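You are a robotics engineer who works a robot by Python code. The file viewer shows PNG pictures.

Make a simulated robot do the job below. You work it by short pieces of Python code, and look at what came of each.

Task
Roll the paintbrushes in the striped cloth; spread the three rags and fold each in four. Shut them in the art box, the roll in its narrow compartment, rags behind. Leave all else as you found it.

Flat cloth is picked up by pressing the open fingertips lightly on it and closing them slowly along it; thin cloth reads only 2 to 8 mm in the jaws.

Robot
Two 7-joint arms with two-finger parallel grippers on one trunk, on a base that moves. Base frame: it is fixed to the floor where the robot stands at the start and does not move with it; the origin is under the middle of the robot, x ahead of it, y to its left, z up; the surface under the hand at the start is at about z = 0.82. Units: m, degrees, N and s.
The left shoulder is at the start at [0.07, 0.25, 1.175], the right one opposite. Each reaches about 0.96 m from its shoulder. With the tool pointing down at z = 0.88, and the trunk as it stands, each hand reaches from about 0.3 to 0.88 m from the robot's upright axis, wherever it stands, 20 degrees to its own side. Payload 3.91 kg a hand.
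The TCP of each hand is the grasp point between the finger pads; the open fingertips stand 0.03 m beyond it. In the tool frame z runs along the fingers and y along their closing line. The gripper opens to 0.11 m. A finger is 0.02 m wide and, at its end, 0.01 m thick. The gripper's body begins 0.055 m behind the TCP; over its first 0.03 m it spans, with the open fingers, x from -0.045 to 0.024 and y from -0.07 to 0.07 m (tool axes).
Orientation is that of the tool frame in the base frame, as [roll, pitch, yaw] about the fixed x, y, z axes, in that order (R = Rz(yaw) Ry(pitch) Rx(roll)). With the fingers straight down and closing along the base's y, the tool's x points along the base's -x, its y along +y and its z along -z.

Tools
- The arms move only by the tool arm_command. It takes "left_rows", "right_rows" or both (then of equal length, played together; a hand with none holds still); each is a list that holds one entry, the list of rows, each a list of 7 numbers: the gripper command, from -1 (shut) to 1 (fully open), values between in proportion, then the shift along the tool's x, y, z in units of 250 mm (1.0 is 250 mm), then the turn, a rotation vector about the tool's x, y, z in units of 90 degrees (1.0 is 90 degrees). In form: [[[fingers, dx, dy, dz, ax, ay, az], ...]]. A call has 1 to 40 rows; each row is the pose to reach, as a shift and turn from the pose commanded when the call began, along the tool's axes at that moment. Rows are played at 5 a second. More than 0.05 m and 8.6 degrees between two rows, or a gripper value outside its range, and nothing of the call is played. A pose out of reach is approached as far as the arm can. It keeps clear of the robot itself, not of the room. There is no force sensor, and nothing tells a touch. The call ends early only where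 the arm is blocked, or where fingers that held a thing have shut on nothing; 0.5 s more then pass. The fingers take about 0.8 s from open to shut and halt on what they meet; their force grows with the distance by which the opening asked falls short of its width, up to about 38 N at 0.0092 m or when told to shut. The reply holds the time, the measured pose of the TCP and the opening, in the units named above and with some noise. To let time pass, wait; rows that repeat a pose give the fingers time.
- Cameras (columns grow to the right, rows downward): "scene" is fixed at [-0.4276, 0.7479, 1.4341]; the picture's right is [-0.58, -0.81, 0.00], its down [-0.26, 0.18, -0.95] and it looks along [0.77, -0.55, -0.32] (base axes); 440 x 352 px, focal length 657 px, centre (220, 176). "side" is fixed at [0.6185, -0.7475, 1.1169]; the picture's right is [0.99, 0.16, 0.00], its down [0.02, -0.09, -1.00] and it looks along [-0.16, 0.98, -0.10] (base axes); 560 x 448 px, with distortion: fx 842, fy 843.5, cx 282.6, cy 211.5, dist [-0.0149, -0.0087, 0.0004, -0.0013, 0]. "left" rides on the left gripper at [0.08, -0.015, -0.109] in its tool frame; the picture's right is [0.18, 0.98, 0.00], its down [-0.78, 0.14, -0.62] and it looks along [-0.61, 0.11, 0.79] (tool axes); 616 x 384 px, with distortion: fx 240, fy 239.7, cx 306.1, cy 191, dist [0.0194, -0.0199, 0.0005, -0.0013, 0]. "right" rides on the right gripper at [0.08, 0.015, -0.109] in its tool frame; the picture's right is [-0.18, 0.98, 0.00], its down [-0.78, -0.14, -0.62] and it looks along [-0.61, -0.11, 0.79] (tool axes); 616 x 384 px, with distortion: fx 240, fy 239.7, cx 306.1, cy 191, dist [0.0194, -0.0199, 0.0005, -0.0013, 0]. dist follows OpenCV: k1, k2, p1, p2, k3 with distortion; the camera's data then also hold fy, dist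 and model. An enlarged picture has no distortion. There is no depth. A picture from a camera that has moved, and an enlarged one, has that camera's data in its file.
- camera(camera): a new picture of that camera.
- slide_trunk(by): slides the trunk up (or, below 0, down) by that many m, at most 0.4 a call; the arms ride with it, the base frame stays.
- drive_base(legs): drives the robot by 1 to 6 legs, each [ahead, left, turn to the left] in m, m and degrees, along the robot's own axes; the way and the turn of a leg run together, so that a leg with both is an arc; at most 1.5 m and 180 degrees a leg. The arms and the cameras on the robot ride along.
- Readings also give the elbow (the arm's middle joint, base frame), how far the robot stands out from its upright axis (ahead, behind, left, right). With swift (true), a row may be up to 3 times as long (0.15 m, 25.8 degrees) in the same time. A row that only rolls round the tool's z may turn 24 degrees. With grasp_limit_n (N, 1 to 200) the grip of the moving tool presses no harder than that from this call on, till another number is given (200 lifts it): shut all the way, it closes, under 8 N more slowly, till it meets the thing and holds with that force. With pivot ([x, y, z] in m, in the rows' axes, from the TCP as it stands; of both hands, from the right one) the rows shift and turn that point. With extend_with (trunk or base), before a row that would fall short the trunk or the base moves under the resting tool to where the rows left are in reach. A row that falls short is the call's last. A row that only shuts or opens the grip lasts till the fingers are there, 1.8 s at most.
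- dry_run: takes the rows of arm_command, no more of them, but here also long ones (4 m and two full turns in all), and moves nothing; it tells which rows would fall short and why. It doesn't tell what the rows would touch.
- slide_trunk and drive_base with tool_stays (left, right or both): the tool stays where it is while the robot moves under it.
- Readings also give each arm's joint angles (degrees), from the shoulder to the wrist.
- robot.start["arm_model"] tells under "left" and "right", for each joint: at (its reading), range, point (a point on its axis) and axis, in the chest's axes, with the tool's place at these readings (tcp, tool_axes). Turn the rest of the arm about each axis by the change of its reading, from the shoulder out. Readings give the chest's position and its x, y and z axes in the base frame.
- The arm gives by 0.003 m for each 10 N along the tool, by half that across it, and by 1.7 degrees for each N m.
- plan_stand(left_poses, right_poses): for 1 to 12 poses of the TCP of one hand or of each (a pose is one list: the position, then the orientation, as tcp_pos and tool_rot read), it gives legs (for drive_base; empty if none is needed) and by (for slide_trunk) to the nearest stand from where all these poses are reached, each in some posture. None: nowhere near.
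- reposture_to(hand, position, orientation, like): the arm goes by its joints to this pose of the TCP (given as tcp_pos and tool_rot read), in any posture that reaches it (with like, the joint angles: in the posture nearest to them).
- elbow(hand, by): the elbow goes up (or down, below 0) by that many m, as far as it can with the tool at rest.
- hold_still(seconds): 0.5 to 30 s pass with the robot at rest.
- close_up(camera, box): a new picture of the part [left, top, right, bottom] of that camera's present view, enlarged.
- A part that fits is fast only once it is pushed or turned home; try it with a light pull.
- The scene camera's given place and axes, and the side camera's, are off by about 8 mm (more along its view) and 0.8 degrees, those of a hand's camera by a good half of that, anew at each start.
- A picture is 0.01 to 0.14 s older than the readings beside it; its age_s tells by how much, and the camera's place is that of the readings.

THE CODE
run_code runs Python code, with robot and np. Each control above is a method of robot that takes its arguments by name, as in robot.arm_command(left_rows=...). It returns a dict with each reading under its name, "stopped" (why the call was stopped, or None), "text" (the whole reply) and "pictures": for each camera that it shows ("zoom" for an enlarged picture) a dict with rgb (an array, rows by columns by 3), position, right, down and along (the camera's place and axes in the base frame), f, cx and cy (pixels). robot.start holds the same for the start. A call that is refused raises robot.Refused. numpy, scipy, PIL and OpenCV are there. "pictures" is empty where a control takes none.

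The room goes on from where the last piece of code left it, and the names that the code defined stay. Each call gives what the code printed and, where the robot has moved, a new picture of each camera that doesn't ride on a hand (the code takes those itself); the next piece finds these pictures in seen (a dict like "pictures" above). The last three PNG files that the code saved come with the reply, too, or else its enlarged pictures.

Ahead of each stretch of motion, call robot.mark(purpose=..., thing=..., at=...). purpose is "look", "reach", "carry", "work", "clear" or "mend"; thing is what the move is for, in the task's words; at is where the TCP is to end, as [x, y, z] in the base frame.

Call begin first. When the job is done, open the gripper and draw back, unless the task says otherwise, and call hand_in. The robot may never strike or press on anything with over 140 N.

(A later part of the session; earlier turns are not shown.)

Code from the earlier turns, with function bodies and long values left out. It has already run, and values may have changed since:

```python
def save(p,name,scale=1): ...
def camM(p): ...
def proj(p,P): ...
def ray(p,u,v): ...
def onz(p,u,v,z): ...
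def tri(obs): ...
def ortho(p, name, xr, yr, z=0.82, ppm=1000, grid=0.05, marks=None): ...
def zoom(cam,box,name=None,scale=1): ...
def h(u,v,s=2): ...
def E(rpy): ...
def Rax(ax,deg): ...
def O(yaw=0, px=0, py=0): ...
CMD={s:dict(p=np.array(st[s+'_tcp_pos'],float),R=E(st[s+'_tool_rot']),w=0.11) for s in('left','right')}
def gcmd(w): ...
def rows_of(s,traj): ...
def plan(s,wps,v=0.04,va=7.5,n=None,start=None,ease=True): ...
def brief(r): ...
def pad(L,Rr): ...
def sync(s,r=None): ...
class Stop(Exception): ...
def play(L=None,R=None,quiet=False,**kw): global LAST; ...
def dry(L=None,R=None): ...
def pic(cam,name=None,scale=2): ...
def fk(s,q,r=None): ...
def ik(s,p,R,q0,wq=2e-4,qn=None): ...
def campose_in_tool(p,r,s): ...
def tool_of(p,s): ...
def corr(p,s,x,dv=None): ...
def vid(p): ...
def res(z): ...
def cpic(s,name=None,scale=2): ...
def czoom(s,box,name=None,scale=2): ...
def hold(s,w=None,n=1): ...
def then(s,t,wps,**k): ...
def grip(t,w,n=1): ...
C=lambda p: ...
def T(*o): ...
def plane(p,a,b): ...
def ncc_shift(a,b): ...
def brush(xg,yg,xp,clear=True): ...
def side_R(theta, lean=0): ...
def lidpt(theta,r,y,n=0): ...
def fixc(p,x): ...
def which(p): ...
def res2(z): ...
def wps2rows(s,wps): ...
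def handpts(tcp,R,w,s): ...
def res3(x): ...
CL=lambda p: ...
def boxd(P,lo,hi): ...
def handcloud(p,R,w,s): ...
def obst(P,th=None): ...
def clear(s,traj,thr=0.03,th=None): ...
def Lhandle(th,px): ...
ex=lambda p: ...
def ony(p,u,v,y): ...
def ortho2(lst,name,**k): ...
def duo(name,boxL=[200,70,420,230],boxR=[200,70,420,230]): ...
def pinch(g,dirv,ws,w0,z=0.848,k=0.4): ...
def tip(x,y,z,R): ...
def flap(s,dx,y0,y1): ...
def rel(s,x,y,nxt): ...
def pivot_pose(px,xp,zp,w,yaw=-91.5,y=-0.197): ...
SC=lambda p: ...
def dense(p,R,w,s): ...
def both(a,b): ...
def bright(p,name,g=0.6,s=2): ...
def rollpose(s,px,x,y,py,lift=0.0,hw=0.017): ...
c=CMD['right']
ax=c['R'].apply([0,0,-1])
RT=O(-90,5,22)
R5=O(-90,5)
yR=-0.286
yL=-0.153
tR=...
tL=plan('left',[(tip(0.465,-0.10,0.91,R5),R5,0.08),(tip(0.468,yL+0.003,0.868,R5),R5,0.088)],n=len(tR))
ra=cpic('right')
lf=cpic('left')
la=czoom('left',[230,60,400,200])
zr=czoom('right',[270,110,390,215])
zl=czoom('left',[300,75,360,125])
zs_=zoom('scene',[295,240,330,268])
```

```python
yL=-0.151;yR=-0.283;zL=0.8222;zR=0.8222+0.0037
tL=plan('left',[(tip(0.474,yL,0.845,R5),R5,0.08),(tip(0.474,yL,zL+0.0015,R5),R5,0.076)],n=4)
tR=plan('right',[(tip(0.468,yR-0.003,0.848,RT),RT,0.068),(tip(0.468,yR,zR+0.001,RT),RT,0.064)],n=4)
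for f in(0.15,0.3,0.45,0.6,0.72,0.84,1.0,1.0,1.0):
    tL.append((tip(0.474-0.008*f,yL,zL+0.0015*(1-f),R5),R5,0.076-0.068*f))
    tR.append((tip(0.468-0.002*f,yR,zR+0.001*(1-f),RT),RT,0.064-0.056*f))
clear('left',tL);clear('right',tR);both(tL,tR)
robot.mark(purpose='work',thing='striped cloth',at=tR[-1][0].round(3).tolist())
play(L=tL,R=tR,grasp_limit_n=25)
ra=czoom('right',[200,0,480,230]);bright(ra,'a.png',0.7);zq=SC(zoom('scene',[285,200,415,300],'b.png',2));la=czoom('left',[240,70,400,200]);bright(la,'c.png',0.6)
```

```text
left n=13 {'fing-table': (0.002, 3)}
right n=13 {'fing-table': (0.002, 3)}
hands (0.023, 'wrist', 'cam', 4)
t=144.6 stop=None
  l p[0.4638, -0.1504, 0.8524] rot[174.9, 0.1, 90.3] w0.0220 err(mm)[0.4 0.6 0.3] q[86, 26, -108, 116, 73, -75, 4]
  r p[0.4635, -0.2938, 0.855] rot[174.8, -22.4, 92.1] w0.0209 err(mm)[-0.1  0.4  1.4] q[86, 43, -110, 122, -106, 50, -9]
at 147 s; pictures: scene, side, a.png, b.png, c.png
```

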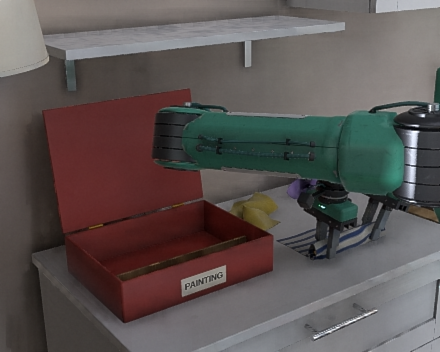

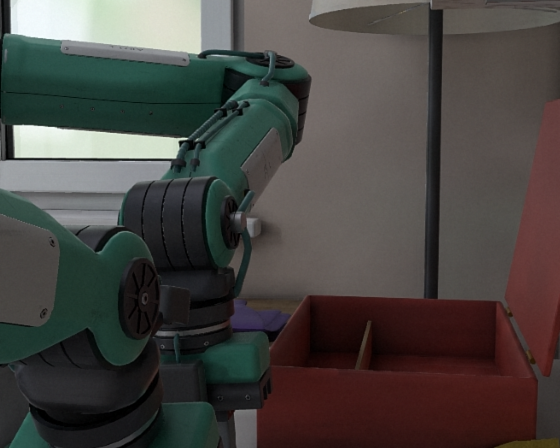

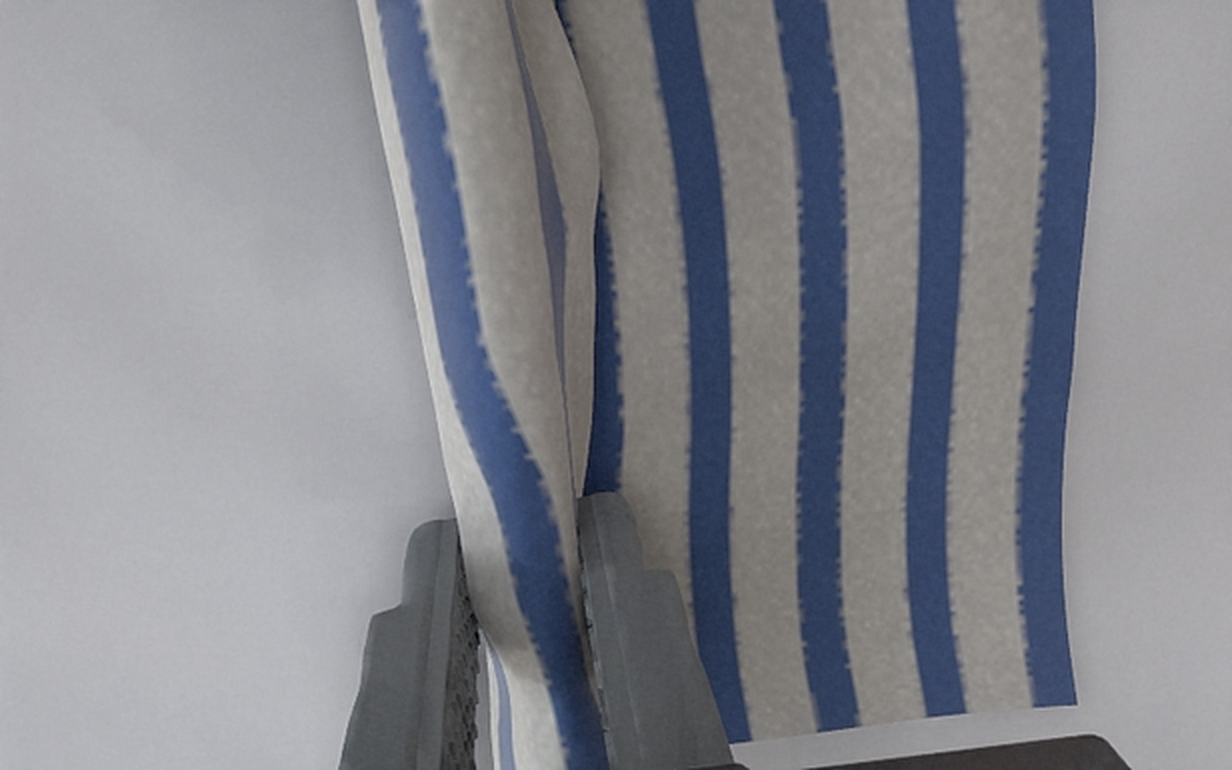

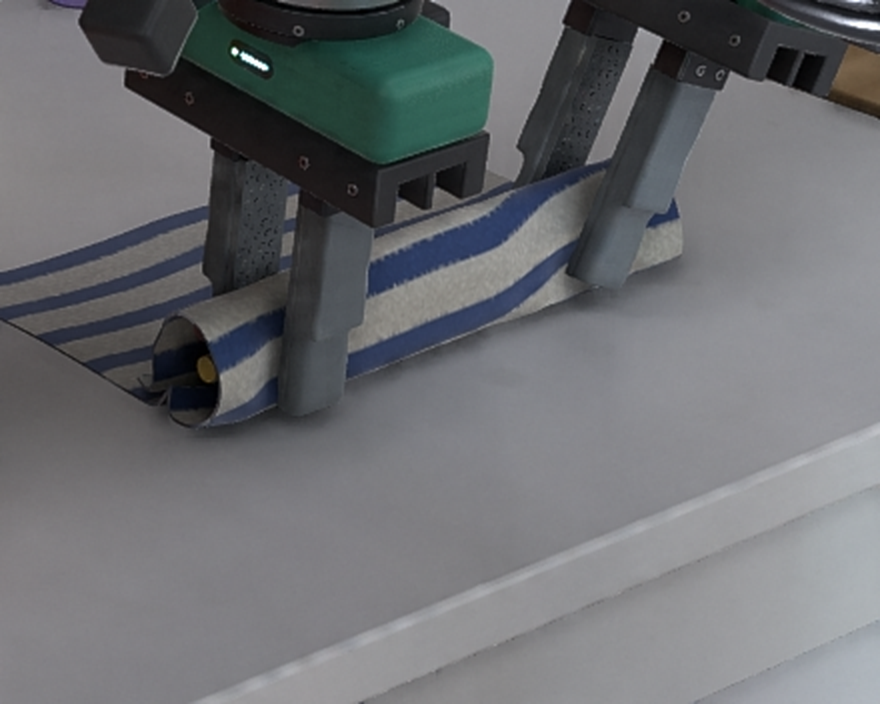

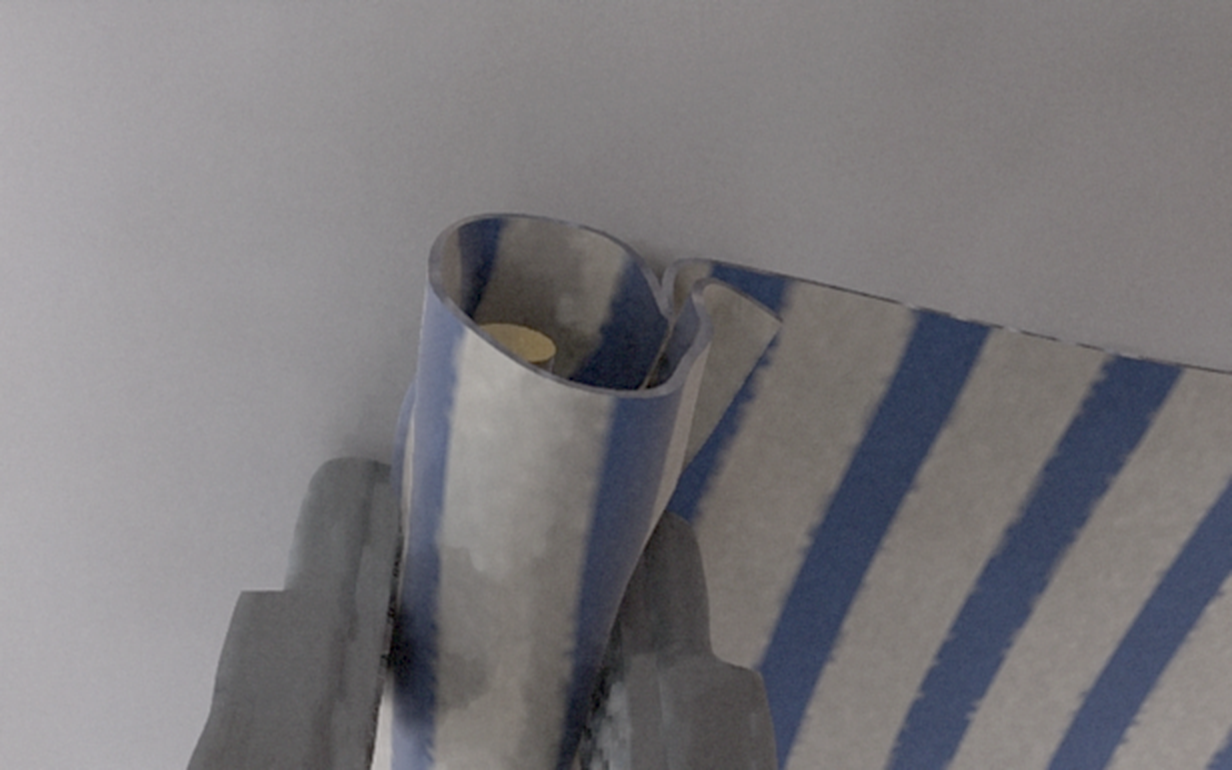

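```python
def rollpose(px,x,y,py,lift=0.0,hw=0.02,yaw=-90):
    Rr=O(yaw,px,py);a=np.radians(abs(px))
    z=0.8225+hw*np.sin(a)+0.01*np.sin(np.radians(abs(py)))*np.cos(a)+lift
    return tip(x,y,z,Rr),Rr
tL=[];tR=[]
for px in[2,-4,-11,-18,-25,-32,-39,-46,-51,-54]:
    f=(5-px)/59
    tL.append((*rollpose(px,0.466-0.008*f,yL-0.015*f,0,0.003*f),0.008))
    tR.append((*rollpose(px,0.466-0.008*f,yR-0.015*f,22,0.003*f),0.008))
clear('left',tL);clear('right',tR);both(tL,tR)
robot.mark(purpose='work',thing='striped cloth',at=tR[-1][0].round(3).tolist())
play(L=tL,R=tR,grasp_limit_n=18)
ra=czoom('right',[200,0,480,230]);bright(ra,'a.png',0.7);zq=SC(zoom('scene',[285,200,415,300],'b.png',2));la=czoom('left',[240,70,400,200]);bright(la,'c.png',0.6)
```

```text
left n=10 {'fing-table': (0.005, 0), 'body-table': (0.017, 9)}
right n=10 {'fing-table': (0.005, 0), 'body-table': (0.01, 9)}
hands (0.023, 'wrist', 'cam', 2)
t=150.5 stop=None
  l p[0.4822, -0.1652, 0.859] rot[-125.9, 0.0, 90.2] w0.0143 err(mm)[-0.1  0.8 -0.3] q[75, 16, -98, 76, 126, -102, -29]
  r p[0.4804, -0.3089, 0.8601] rot[-123.8, -12.9, 71.8] w0.0143 err(mm)[-0.1  0.3 -0.1] q[77, 33, -102, 86, -43, 86, -36]
at 151 s; pictures: scene, side, a.png, b.png, c.png
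```

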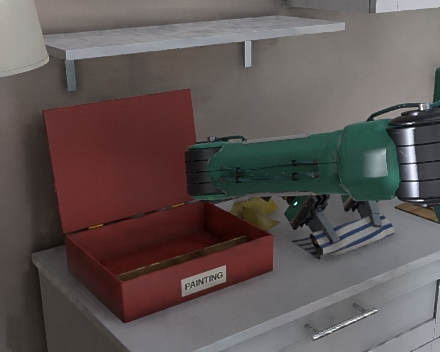

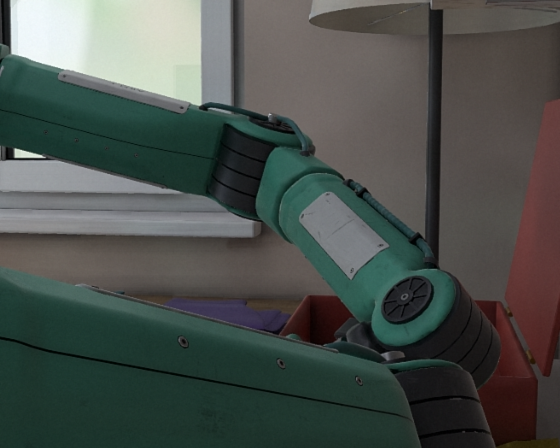

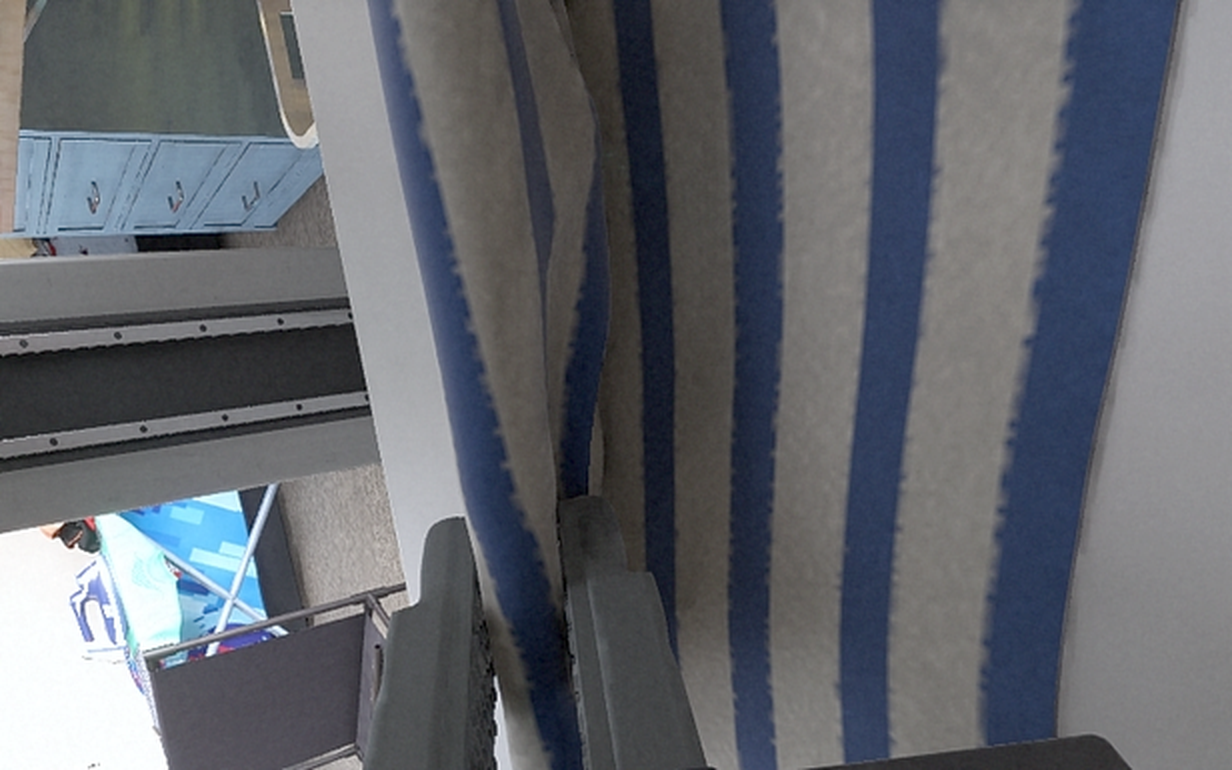

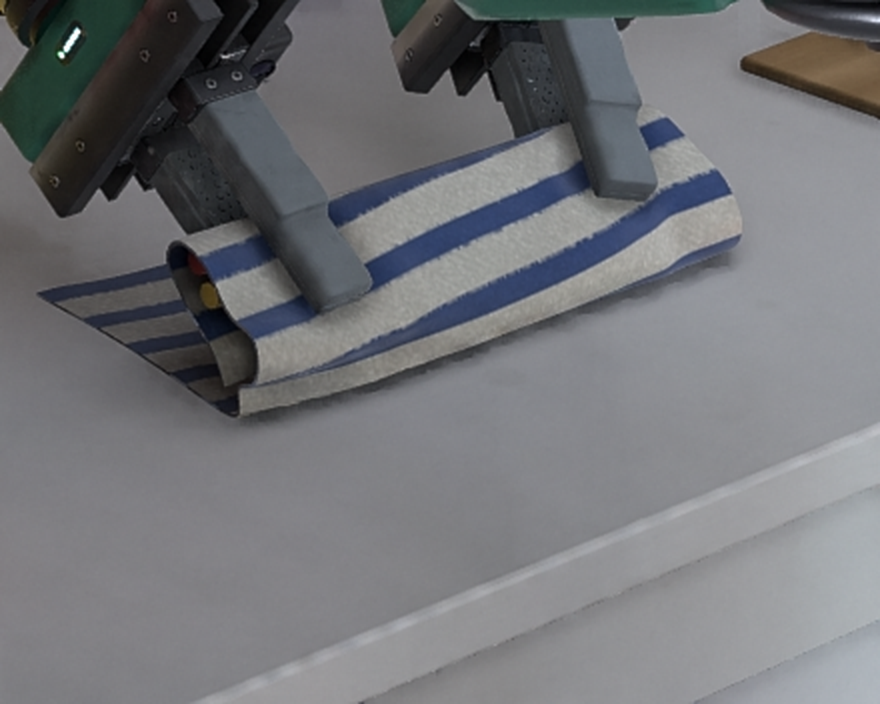

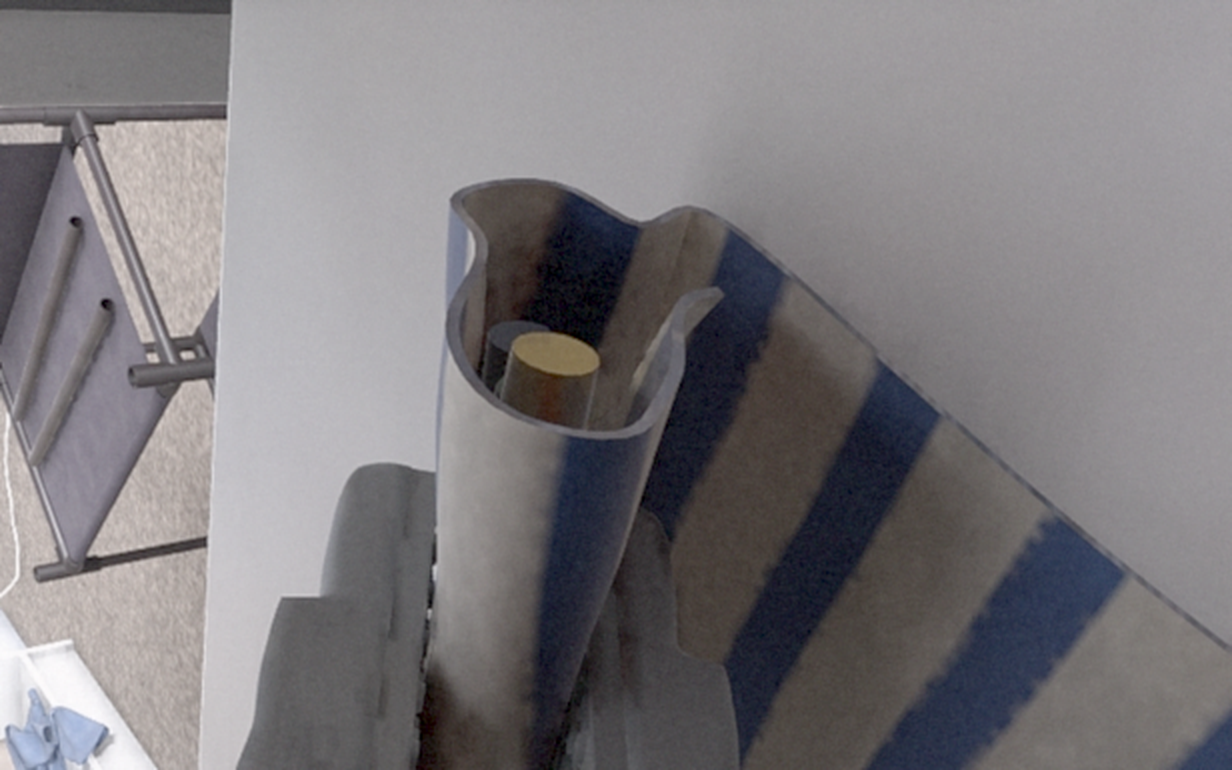

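```python
print('rear low',ony(zq,*h(240,405),-0.128).round(3),ony(zq,*h(741,225),-0.342).round(3),'top',ony(zq,*h(170,250),-0.128).round(3),'tail',onz(zq,*h(38,293),0.82).round(3),onz(ra,*h(1080,500),0.82).round(3))
c=CMD['right'];up=c['R'].apply([0,-1,0]);ax=c['R'].apply([0,0,-1])
RP=O(-90,6)
t=[(c['p']+up*0.003,c['R'],0.024),(c['p']+up*0.006,c['R'],0.03)]
t=then('right',t,[(c['p']+up*0.006+ax*0.028+[0.006,0,0],None,0.032),(c['p']+up*0.008+ax*0.056+[0.012,0,0],None,0.032),(tip(0.495,-0.30,0.90,O(-90,-24,16)),O(-90,-24,16),0.02),(tip(0.44,-0.265,0.89,O(-90,6,5)),O(-90,6,5),0.0),(tip(0.428,-0.25,0.862,RP),RP,0.0)],v=0.03,va=8)
clear('right',t);both(hold('left'),t);both(hold('left'),[(tip(0.435,-0.25,0.824,RP),RP,0.0)])
robot.mark(purpose='reach',thing='striped cloth',at=tip(0.433,-0.25,0.824,RP).round(3).tolist())
play(R=t)
ra=cpic('right');zq=SC(zoom('scene',[285,200,415,300],'b.png',2));la=czoom('left',[240,70,400,200]);bright(la,'c.png',0.6)
ortho2([(ra,(0.40,0.60),(-0.36,-0.16))],'a.png',z=0.832,ppm=4000,grid=0.02)
```

```text
rear low [ 0.453 -0.128  0.827] [ 0.44  -0.342  0.835] top [ 0.486 -0.128  0.867] tail [ 0.563 -0.143  0.82 ] [ 0.546 -0.292  0.82 ]
right n=15 {'fing-table': (0.009, 0), 'body-table': (0.013, 0)}
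hands (0.023, 'wrist', 'cam', 0)
hands (0.026, 'body', 'body', 0)
t=154.0 stop=None
  l p[0.4826, -0.1647, 0.8586] rot[-126.0, 0.0, 90.2] w0.0143 err(mm)[ 0.3  1.3 -0.7] q[76, 16, -98, 76, 126, -102, -29]
  r p[0.4251, -0.2488, 0.8914] rot[173.9, 0.1, 89.8] w0.0000 err(mm)[ 0.2  1.2 -0.4] q[99, 23, -115, 124, -102, 69, 13]
at 154 s; pictures: scene, side, b.png, c.png, a.png
```

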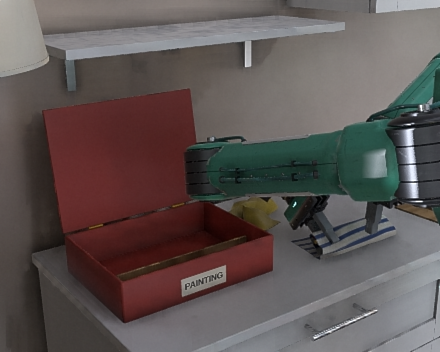

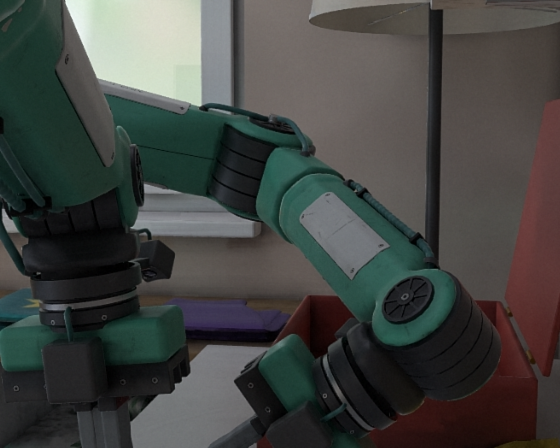

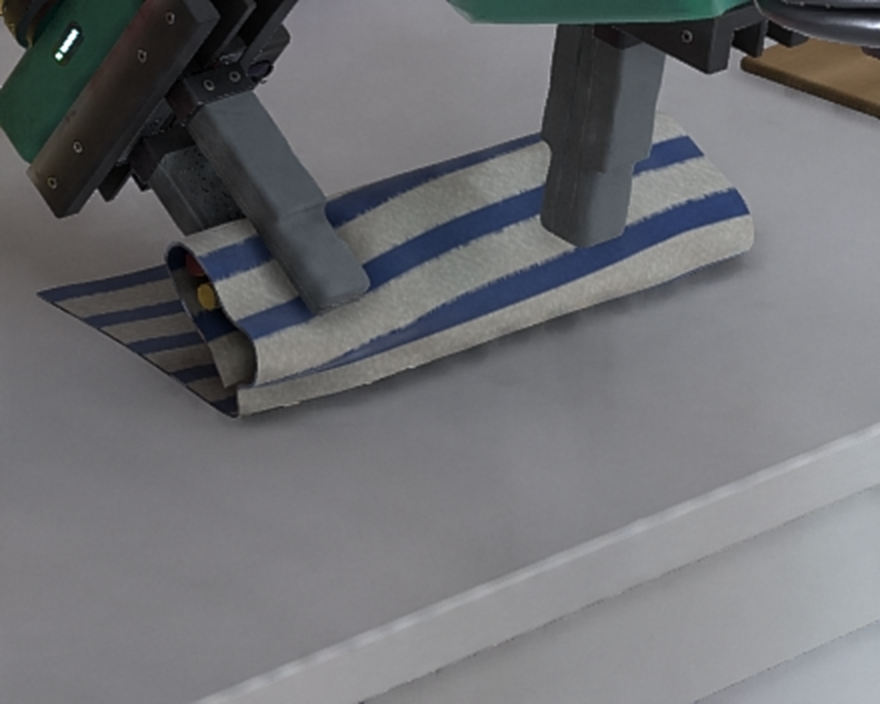

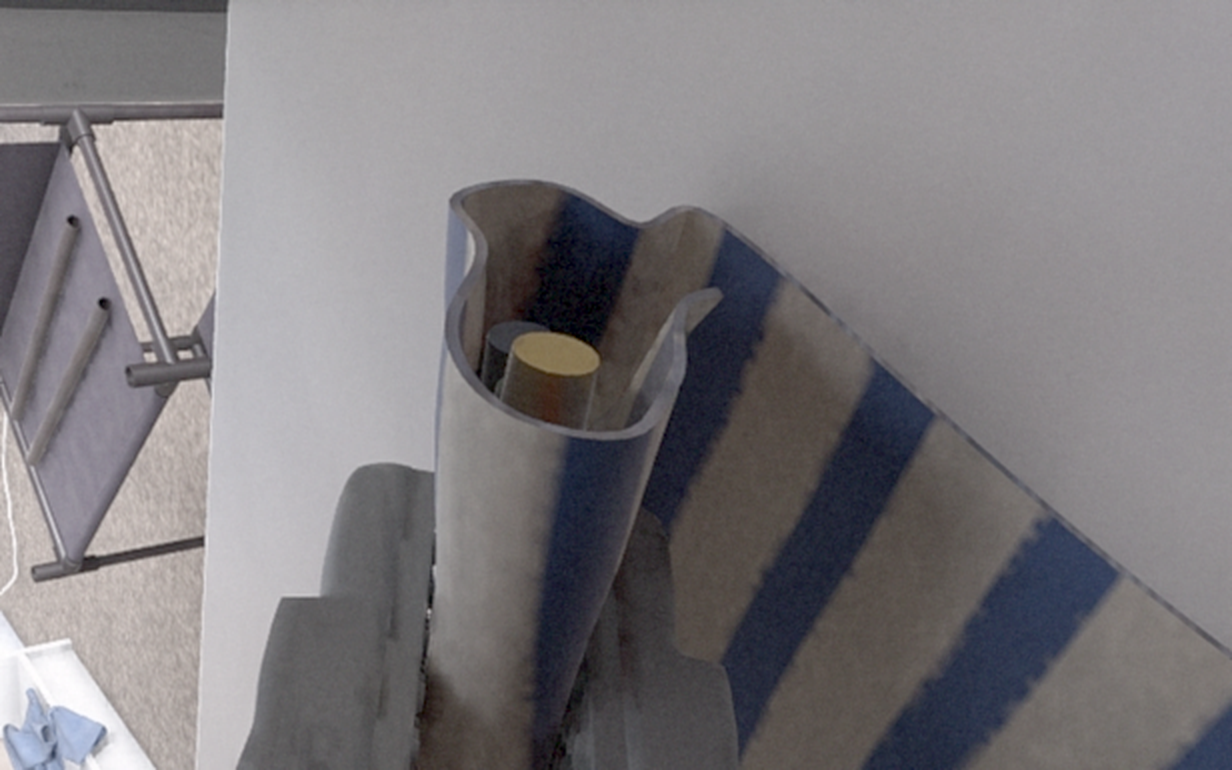

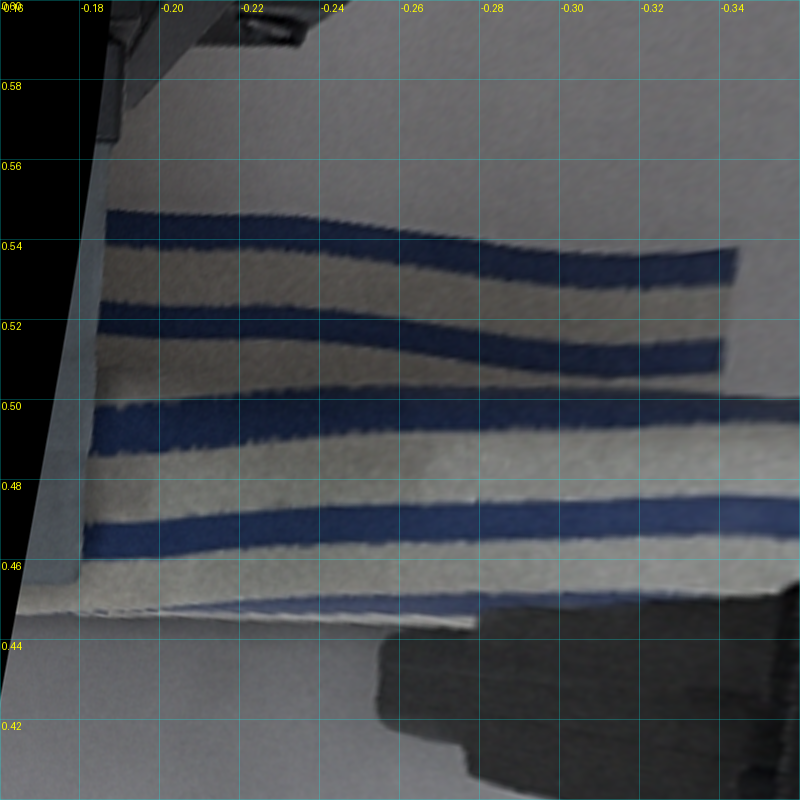

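```python
tR=plan('right',[(tip(0.43,-0.245,0.835,RP),RP,0.0),(tip(0.4365,-0.245,0.8245,RP),RP,0.0)],n=4)
c=CMD['left'];up=c['R'].apply([0,-1,0])
p0=c['p']+[0,0,-0.002]
tL=hold('left',None,4)+[(p0+up*0.002,c['R'],0.02),(p0+up*0.005,c['R'],0.026),(p0+up*0.005,c['R'],0.026)]
tL=then('left',tL,[(p0+up*0.005+[0,0.03,0.0005],None,None),(p0+up*0.005+[0,0.058,0.003],O(-90,-52),None)],v=0.016)
tL=then('left',tL,[([0.485,-0.075,0.90],O(-90,-38),None),([0.47,-0.02,0.965],O(-90,-5),0.04)],v=0.035,va=8)
clear('left',tL);both(tL,tR)
robot.mark(purpose='clear',thing='striped cloth',at=[0.47,-0.02,0.965])
play(L=tL,R=tR)
ra=cpic('right');lf=cpic('left');zq=SC(zoom('scene',[285,200,415,300],'b.png',2));la=czoom('left',[240,130,400,230]);bright(la,'c.png',0.6)
ortho2([(ra,(0.40,0.60),(-0.36,-0.13))],'a.png',z=0.832,ppm=4000,grid=0.02)
```

```text
left n=19 {'fing-table': (0.008, 4), 'fing-box': (0.012, 16), 'body-table': (0.017, 4), 'body-box': (0.028, 14), 'cam-box': (0.016, 8)}
hands (0.019, 'body', 'body', 5)
t=159.0 stop=None
  l p[0.4702, -0.02, 0.9643] rot[-174.9, 0.0, 89.9] w0.0384 err(mm)[ 0.2  0.  -0.7] q[94, 47, -98, 120, 95, -86, -17]
  r p[0.4336, -0.2449, 0.8543] rot[173.9, 0.0, 89.9] w0.0000 err(mm)[ 0.2  0.1 -0. ] q[95, 22, -117, 121, -106, 68, 13]
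at 160 s; pictures: scene, side, b.png, c.png, a.png
```

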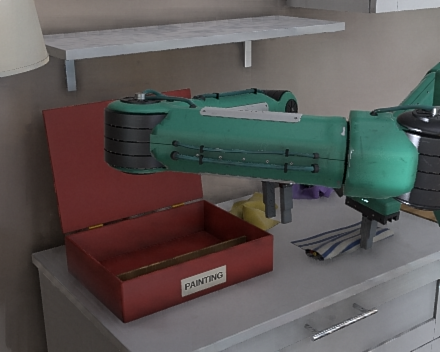

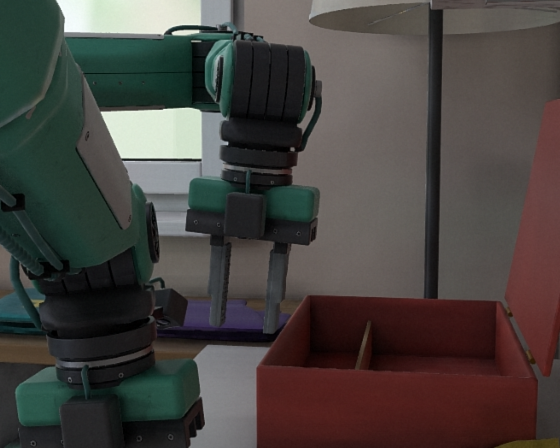

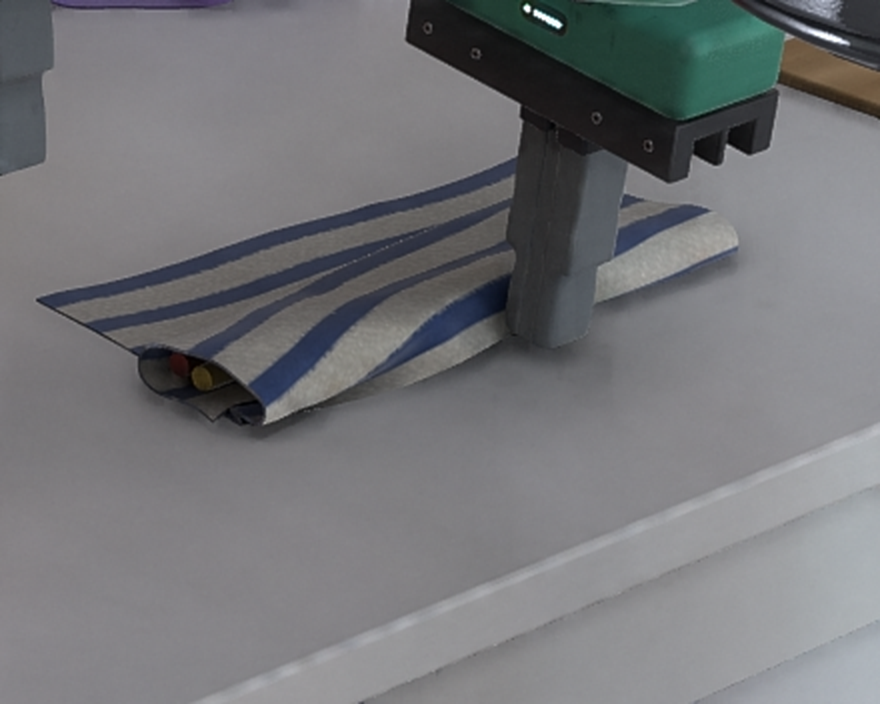

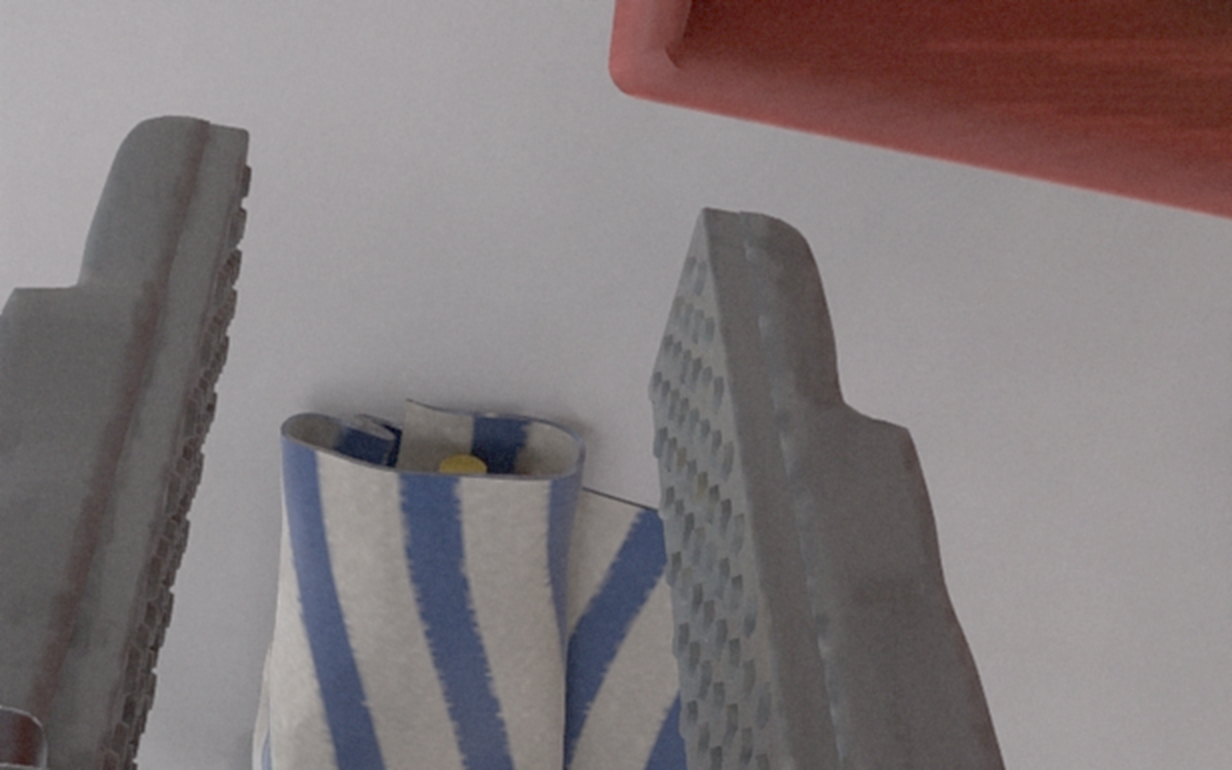

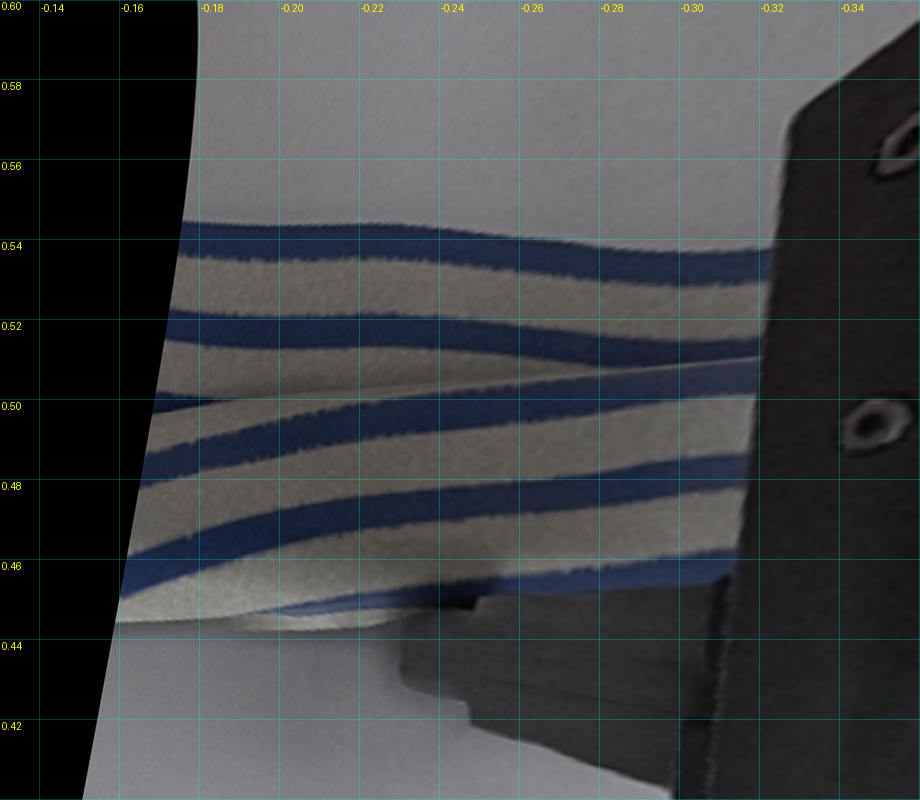

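```python
print('flap edge',onz(la,*h(470,412),0.823).round(3),'yellow butt',onz(la,*h(463,465),0.829).round(3),'tail edge',onz(la,*h(620,500),0.82).round(3),'top edge',onz(la,*h(430,476),0.84).round(3))
R0=O(-89,0)
t=plan('right',[(tip(0.436,-0.243,0.84,RP),RP,0.0),(tip(0.443,-0.228,0.856,O(-89,3)),O(-89,3),None),(tip(0.458,-0.21,0.854,R0),R0,None),(tip(0.46,-0.208,0.845,R0),R0,None)],v=0.018)
t=then('right',t,[(tip(0.462,-0.208,0.837,R0),R0,None)],n=3,ease=False)
robot.mark(purpose='work',thing='striped cloth',at=tip(0.55,-0.218,0.837,R0).round(3).tolist())
play(R=t)
zq=SC(zoom('scene',[275,195,405,295],'b.png',2));la=czoom('left',[240,130,400,230]);bright(la,'c.png',0.6)
```

```text
flap edge [ 0.473 -0.12   0.823] yellow butt [ 0.474 -0.127  0.829] tail edge [ 0.502 -0.134  0.82 ] top edge [ 0.469 -0.122  0.84 ]
t=161.7 stop=None
  l p[0.4702, -0.0196, 0.9642] rot[-174.9, 0.1, 89.9] w0.0384 err(mm)[ 0.2  0.4 -0.8] q[94, 47, -98, 120, 94, -86, -17]
  r p[0.4622, -0.2072, 0.8666] rot[-179.9, 0.1, 91.0] w0.0000 err(mm)[ 0.2  0.8 -0.4] q[94, 17, -113, 110, -94, 68, 2]
at 162 s; pictures: scene, side, b.png, c.png
```

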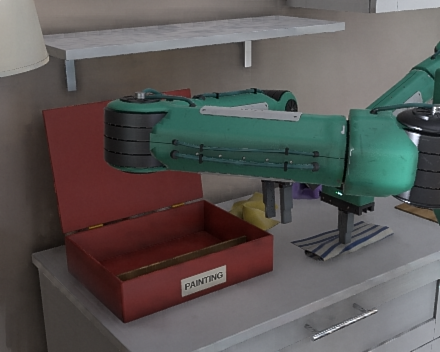

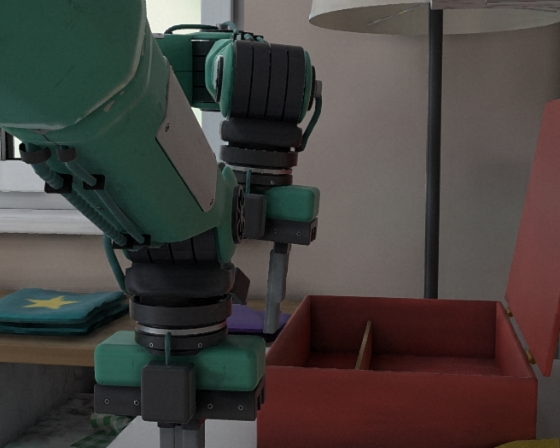

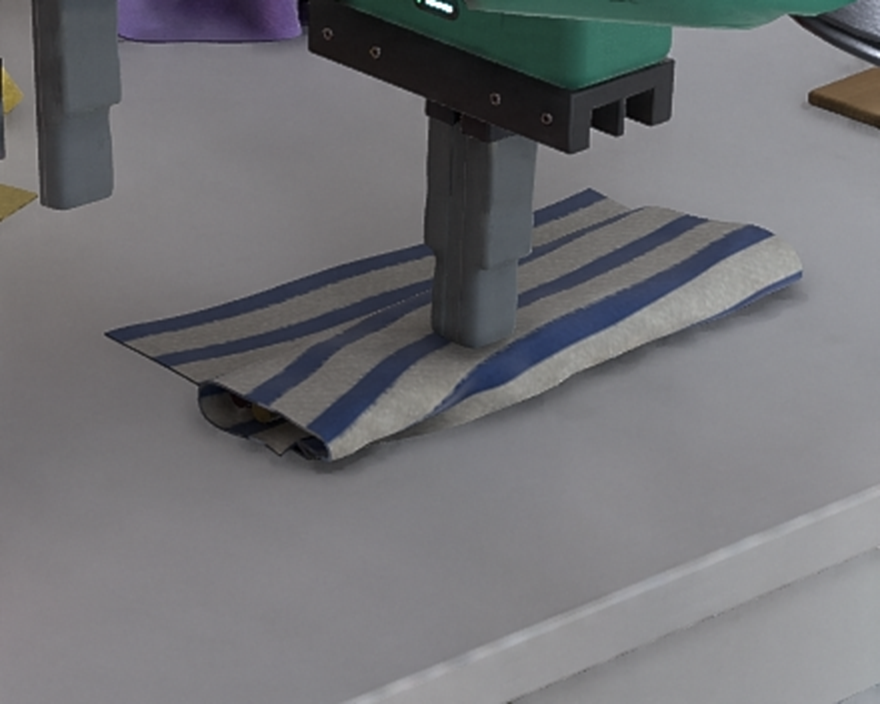

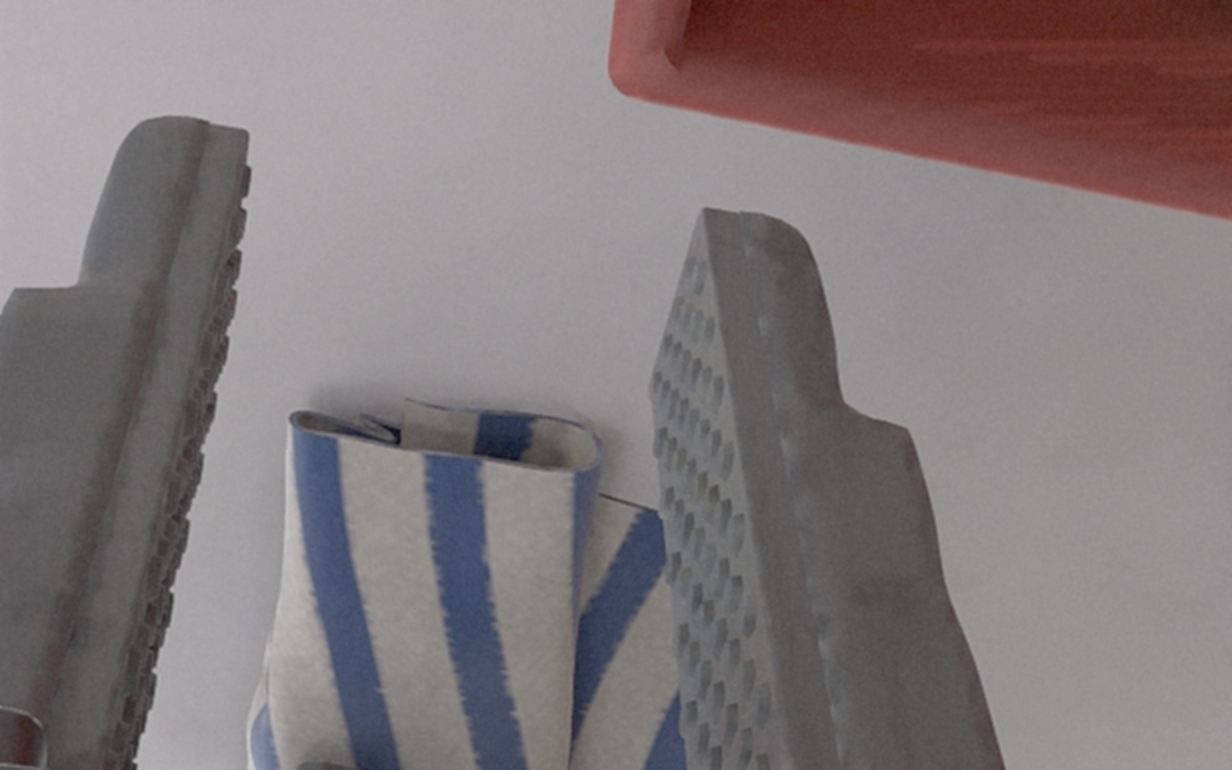

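```python
t=plan('right',[(tip(0.466,-0.2085,0.8335,R0),R0,None),(tip(0.475,-0.21,0.8325,R0),R0,None),(tip(0.505,-0.215,0.8325,R0),R0,None)],v=0.008)
play(R=t)
zq=SC(zoom('scene',[275,195,405,295],'b.png',2));la=czoom('left',[240,130,400,230]);bright(la,'c.png',0.6);ra=cpic('right');bright(ra,'a.png',0.8)
```

```text
t=163.7 stop=None
  l p[0.47, -0.0197, 0.9643] rot[-174.9, 0.1, 89.9] w0.0384 err(mm)[ 0.   0.3 -0.7] q[94, 47, -98, 120, 94, -86, -17]
  r p[0.5053, -0.2141, 0.8635] rot[-180.0, 0.1, 91.0] w0.0000 err(mm)[0.3 0.9 1. ] q[94, 18, -113, 104, -92, 68, -5]
at 164 s; pictures: scene, side, b.png, c.png, a.png
```

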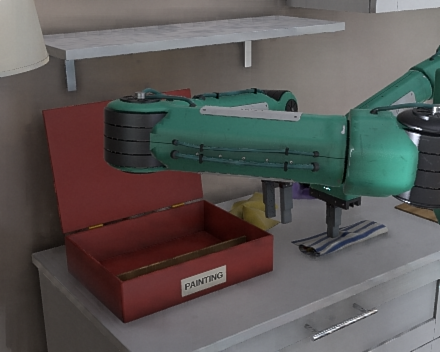

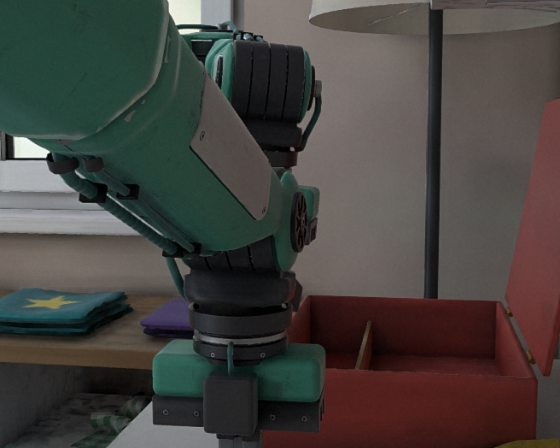

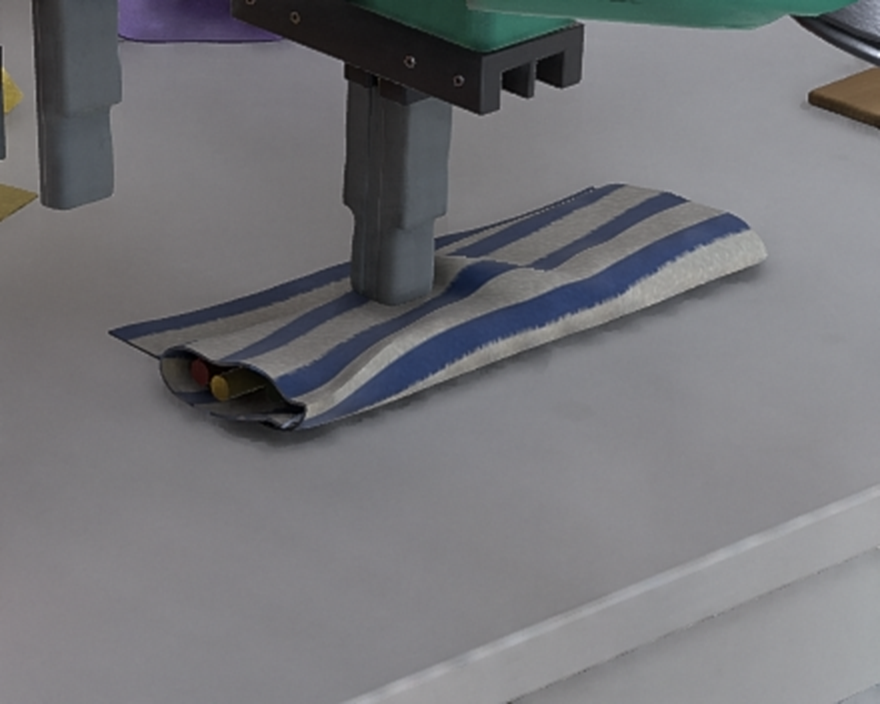

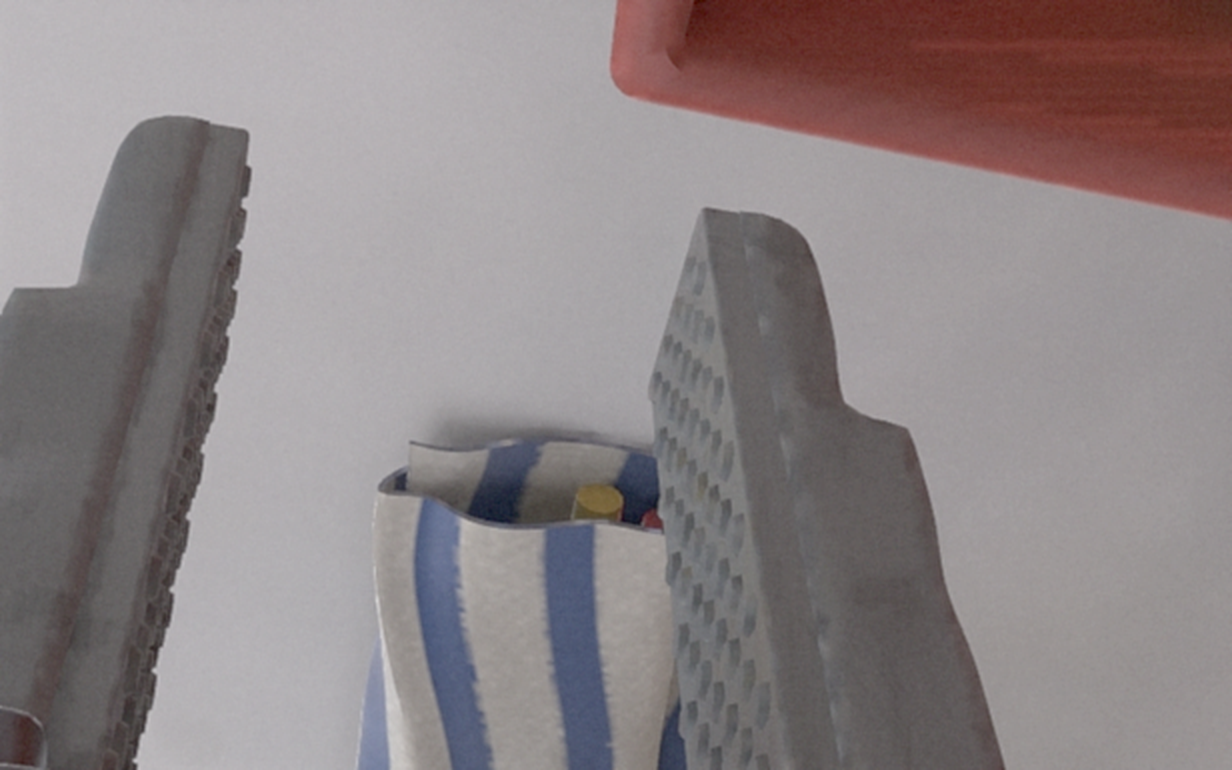

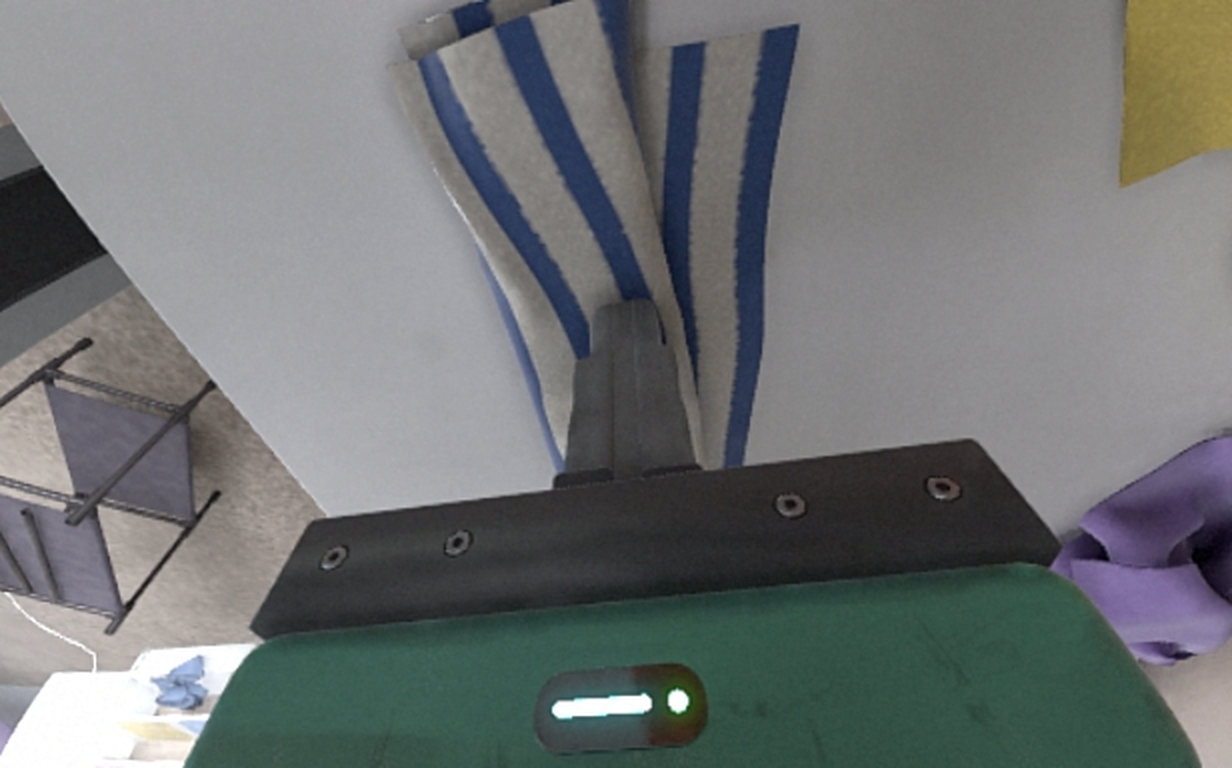

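```python
t=plan('right',[(tip(0.538,-0.215,0.8325,R0),R0,None)],v=0.009)
t=then('right',t,[(tip(0.54,-0.213,0.848,R0),R0,None),(tip(0.52,-0.20,0.864,R0),R0,None),(tip(0.495,-0.19,0.858,R0),R0,None)],v=0.02)
play(R=t)
zq=SC(zoom('scene',[275,195,405,295],'b.png',2));la=czoom('left',[240,130,400,230]);bright(la,'c.png',0.6);ra=cpic('right')
ortho2([(ra,(0.44,0.60),(-0.36,-0.10))],'a.png',z=0.832,ppm=4000,grid=0.02)
```

```text
t=166.3 stop=None
  l p[0.4703, -0.0197, 0.9642] rot[-174.9, 0.1, 89.9] w0.0384 err(mm)[ 0.3  0.3 -0.8] q[94, 47, -98, 120, 95, -86, -17]
  r p[0.4951, -0.1897, 0.8877] rot[-180.0, 0.1, 91.0] w0.0000 err(mm)[ 0.1  0.3 -0.3] q[96, 15, -111, 104, -89, 70, -3]
at 166 s; pictures: scene, side, b.png, c.png, a.png
```

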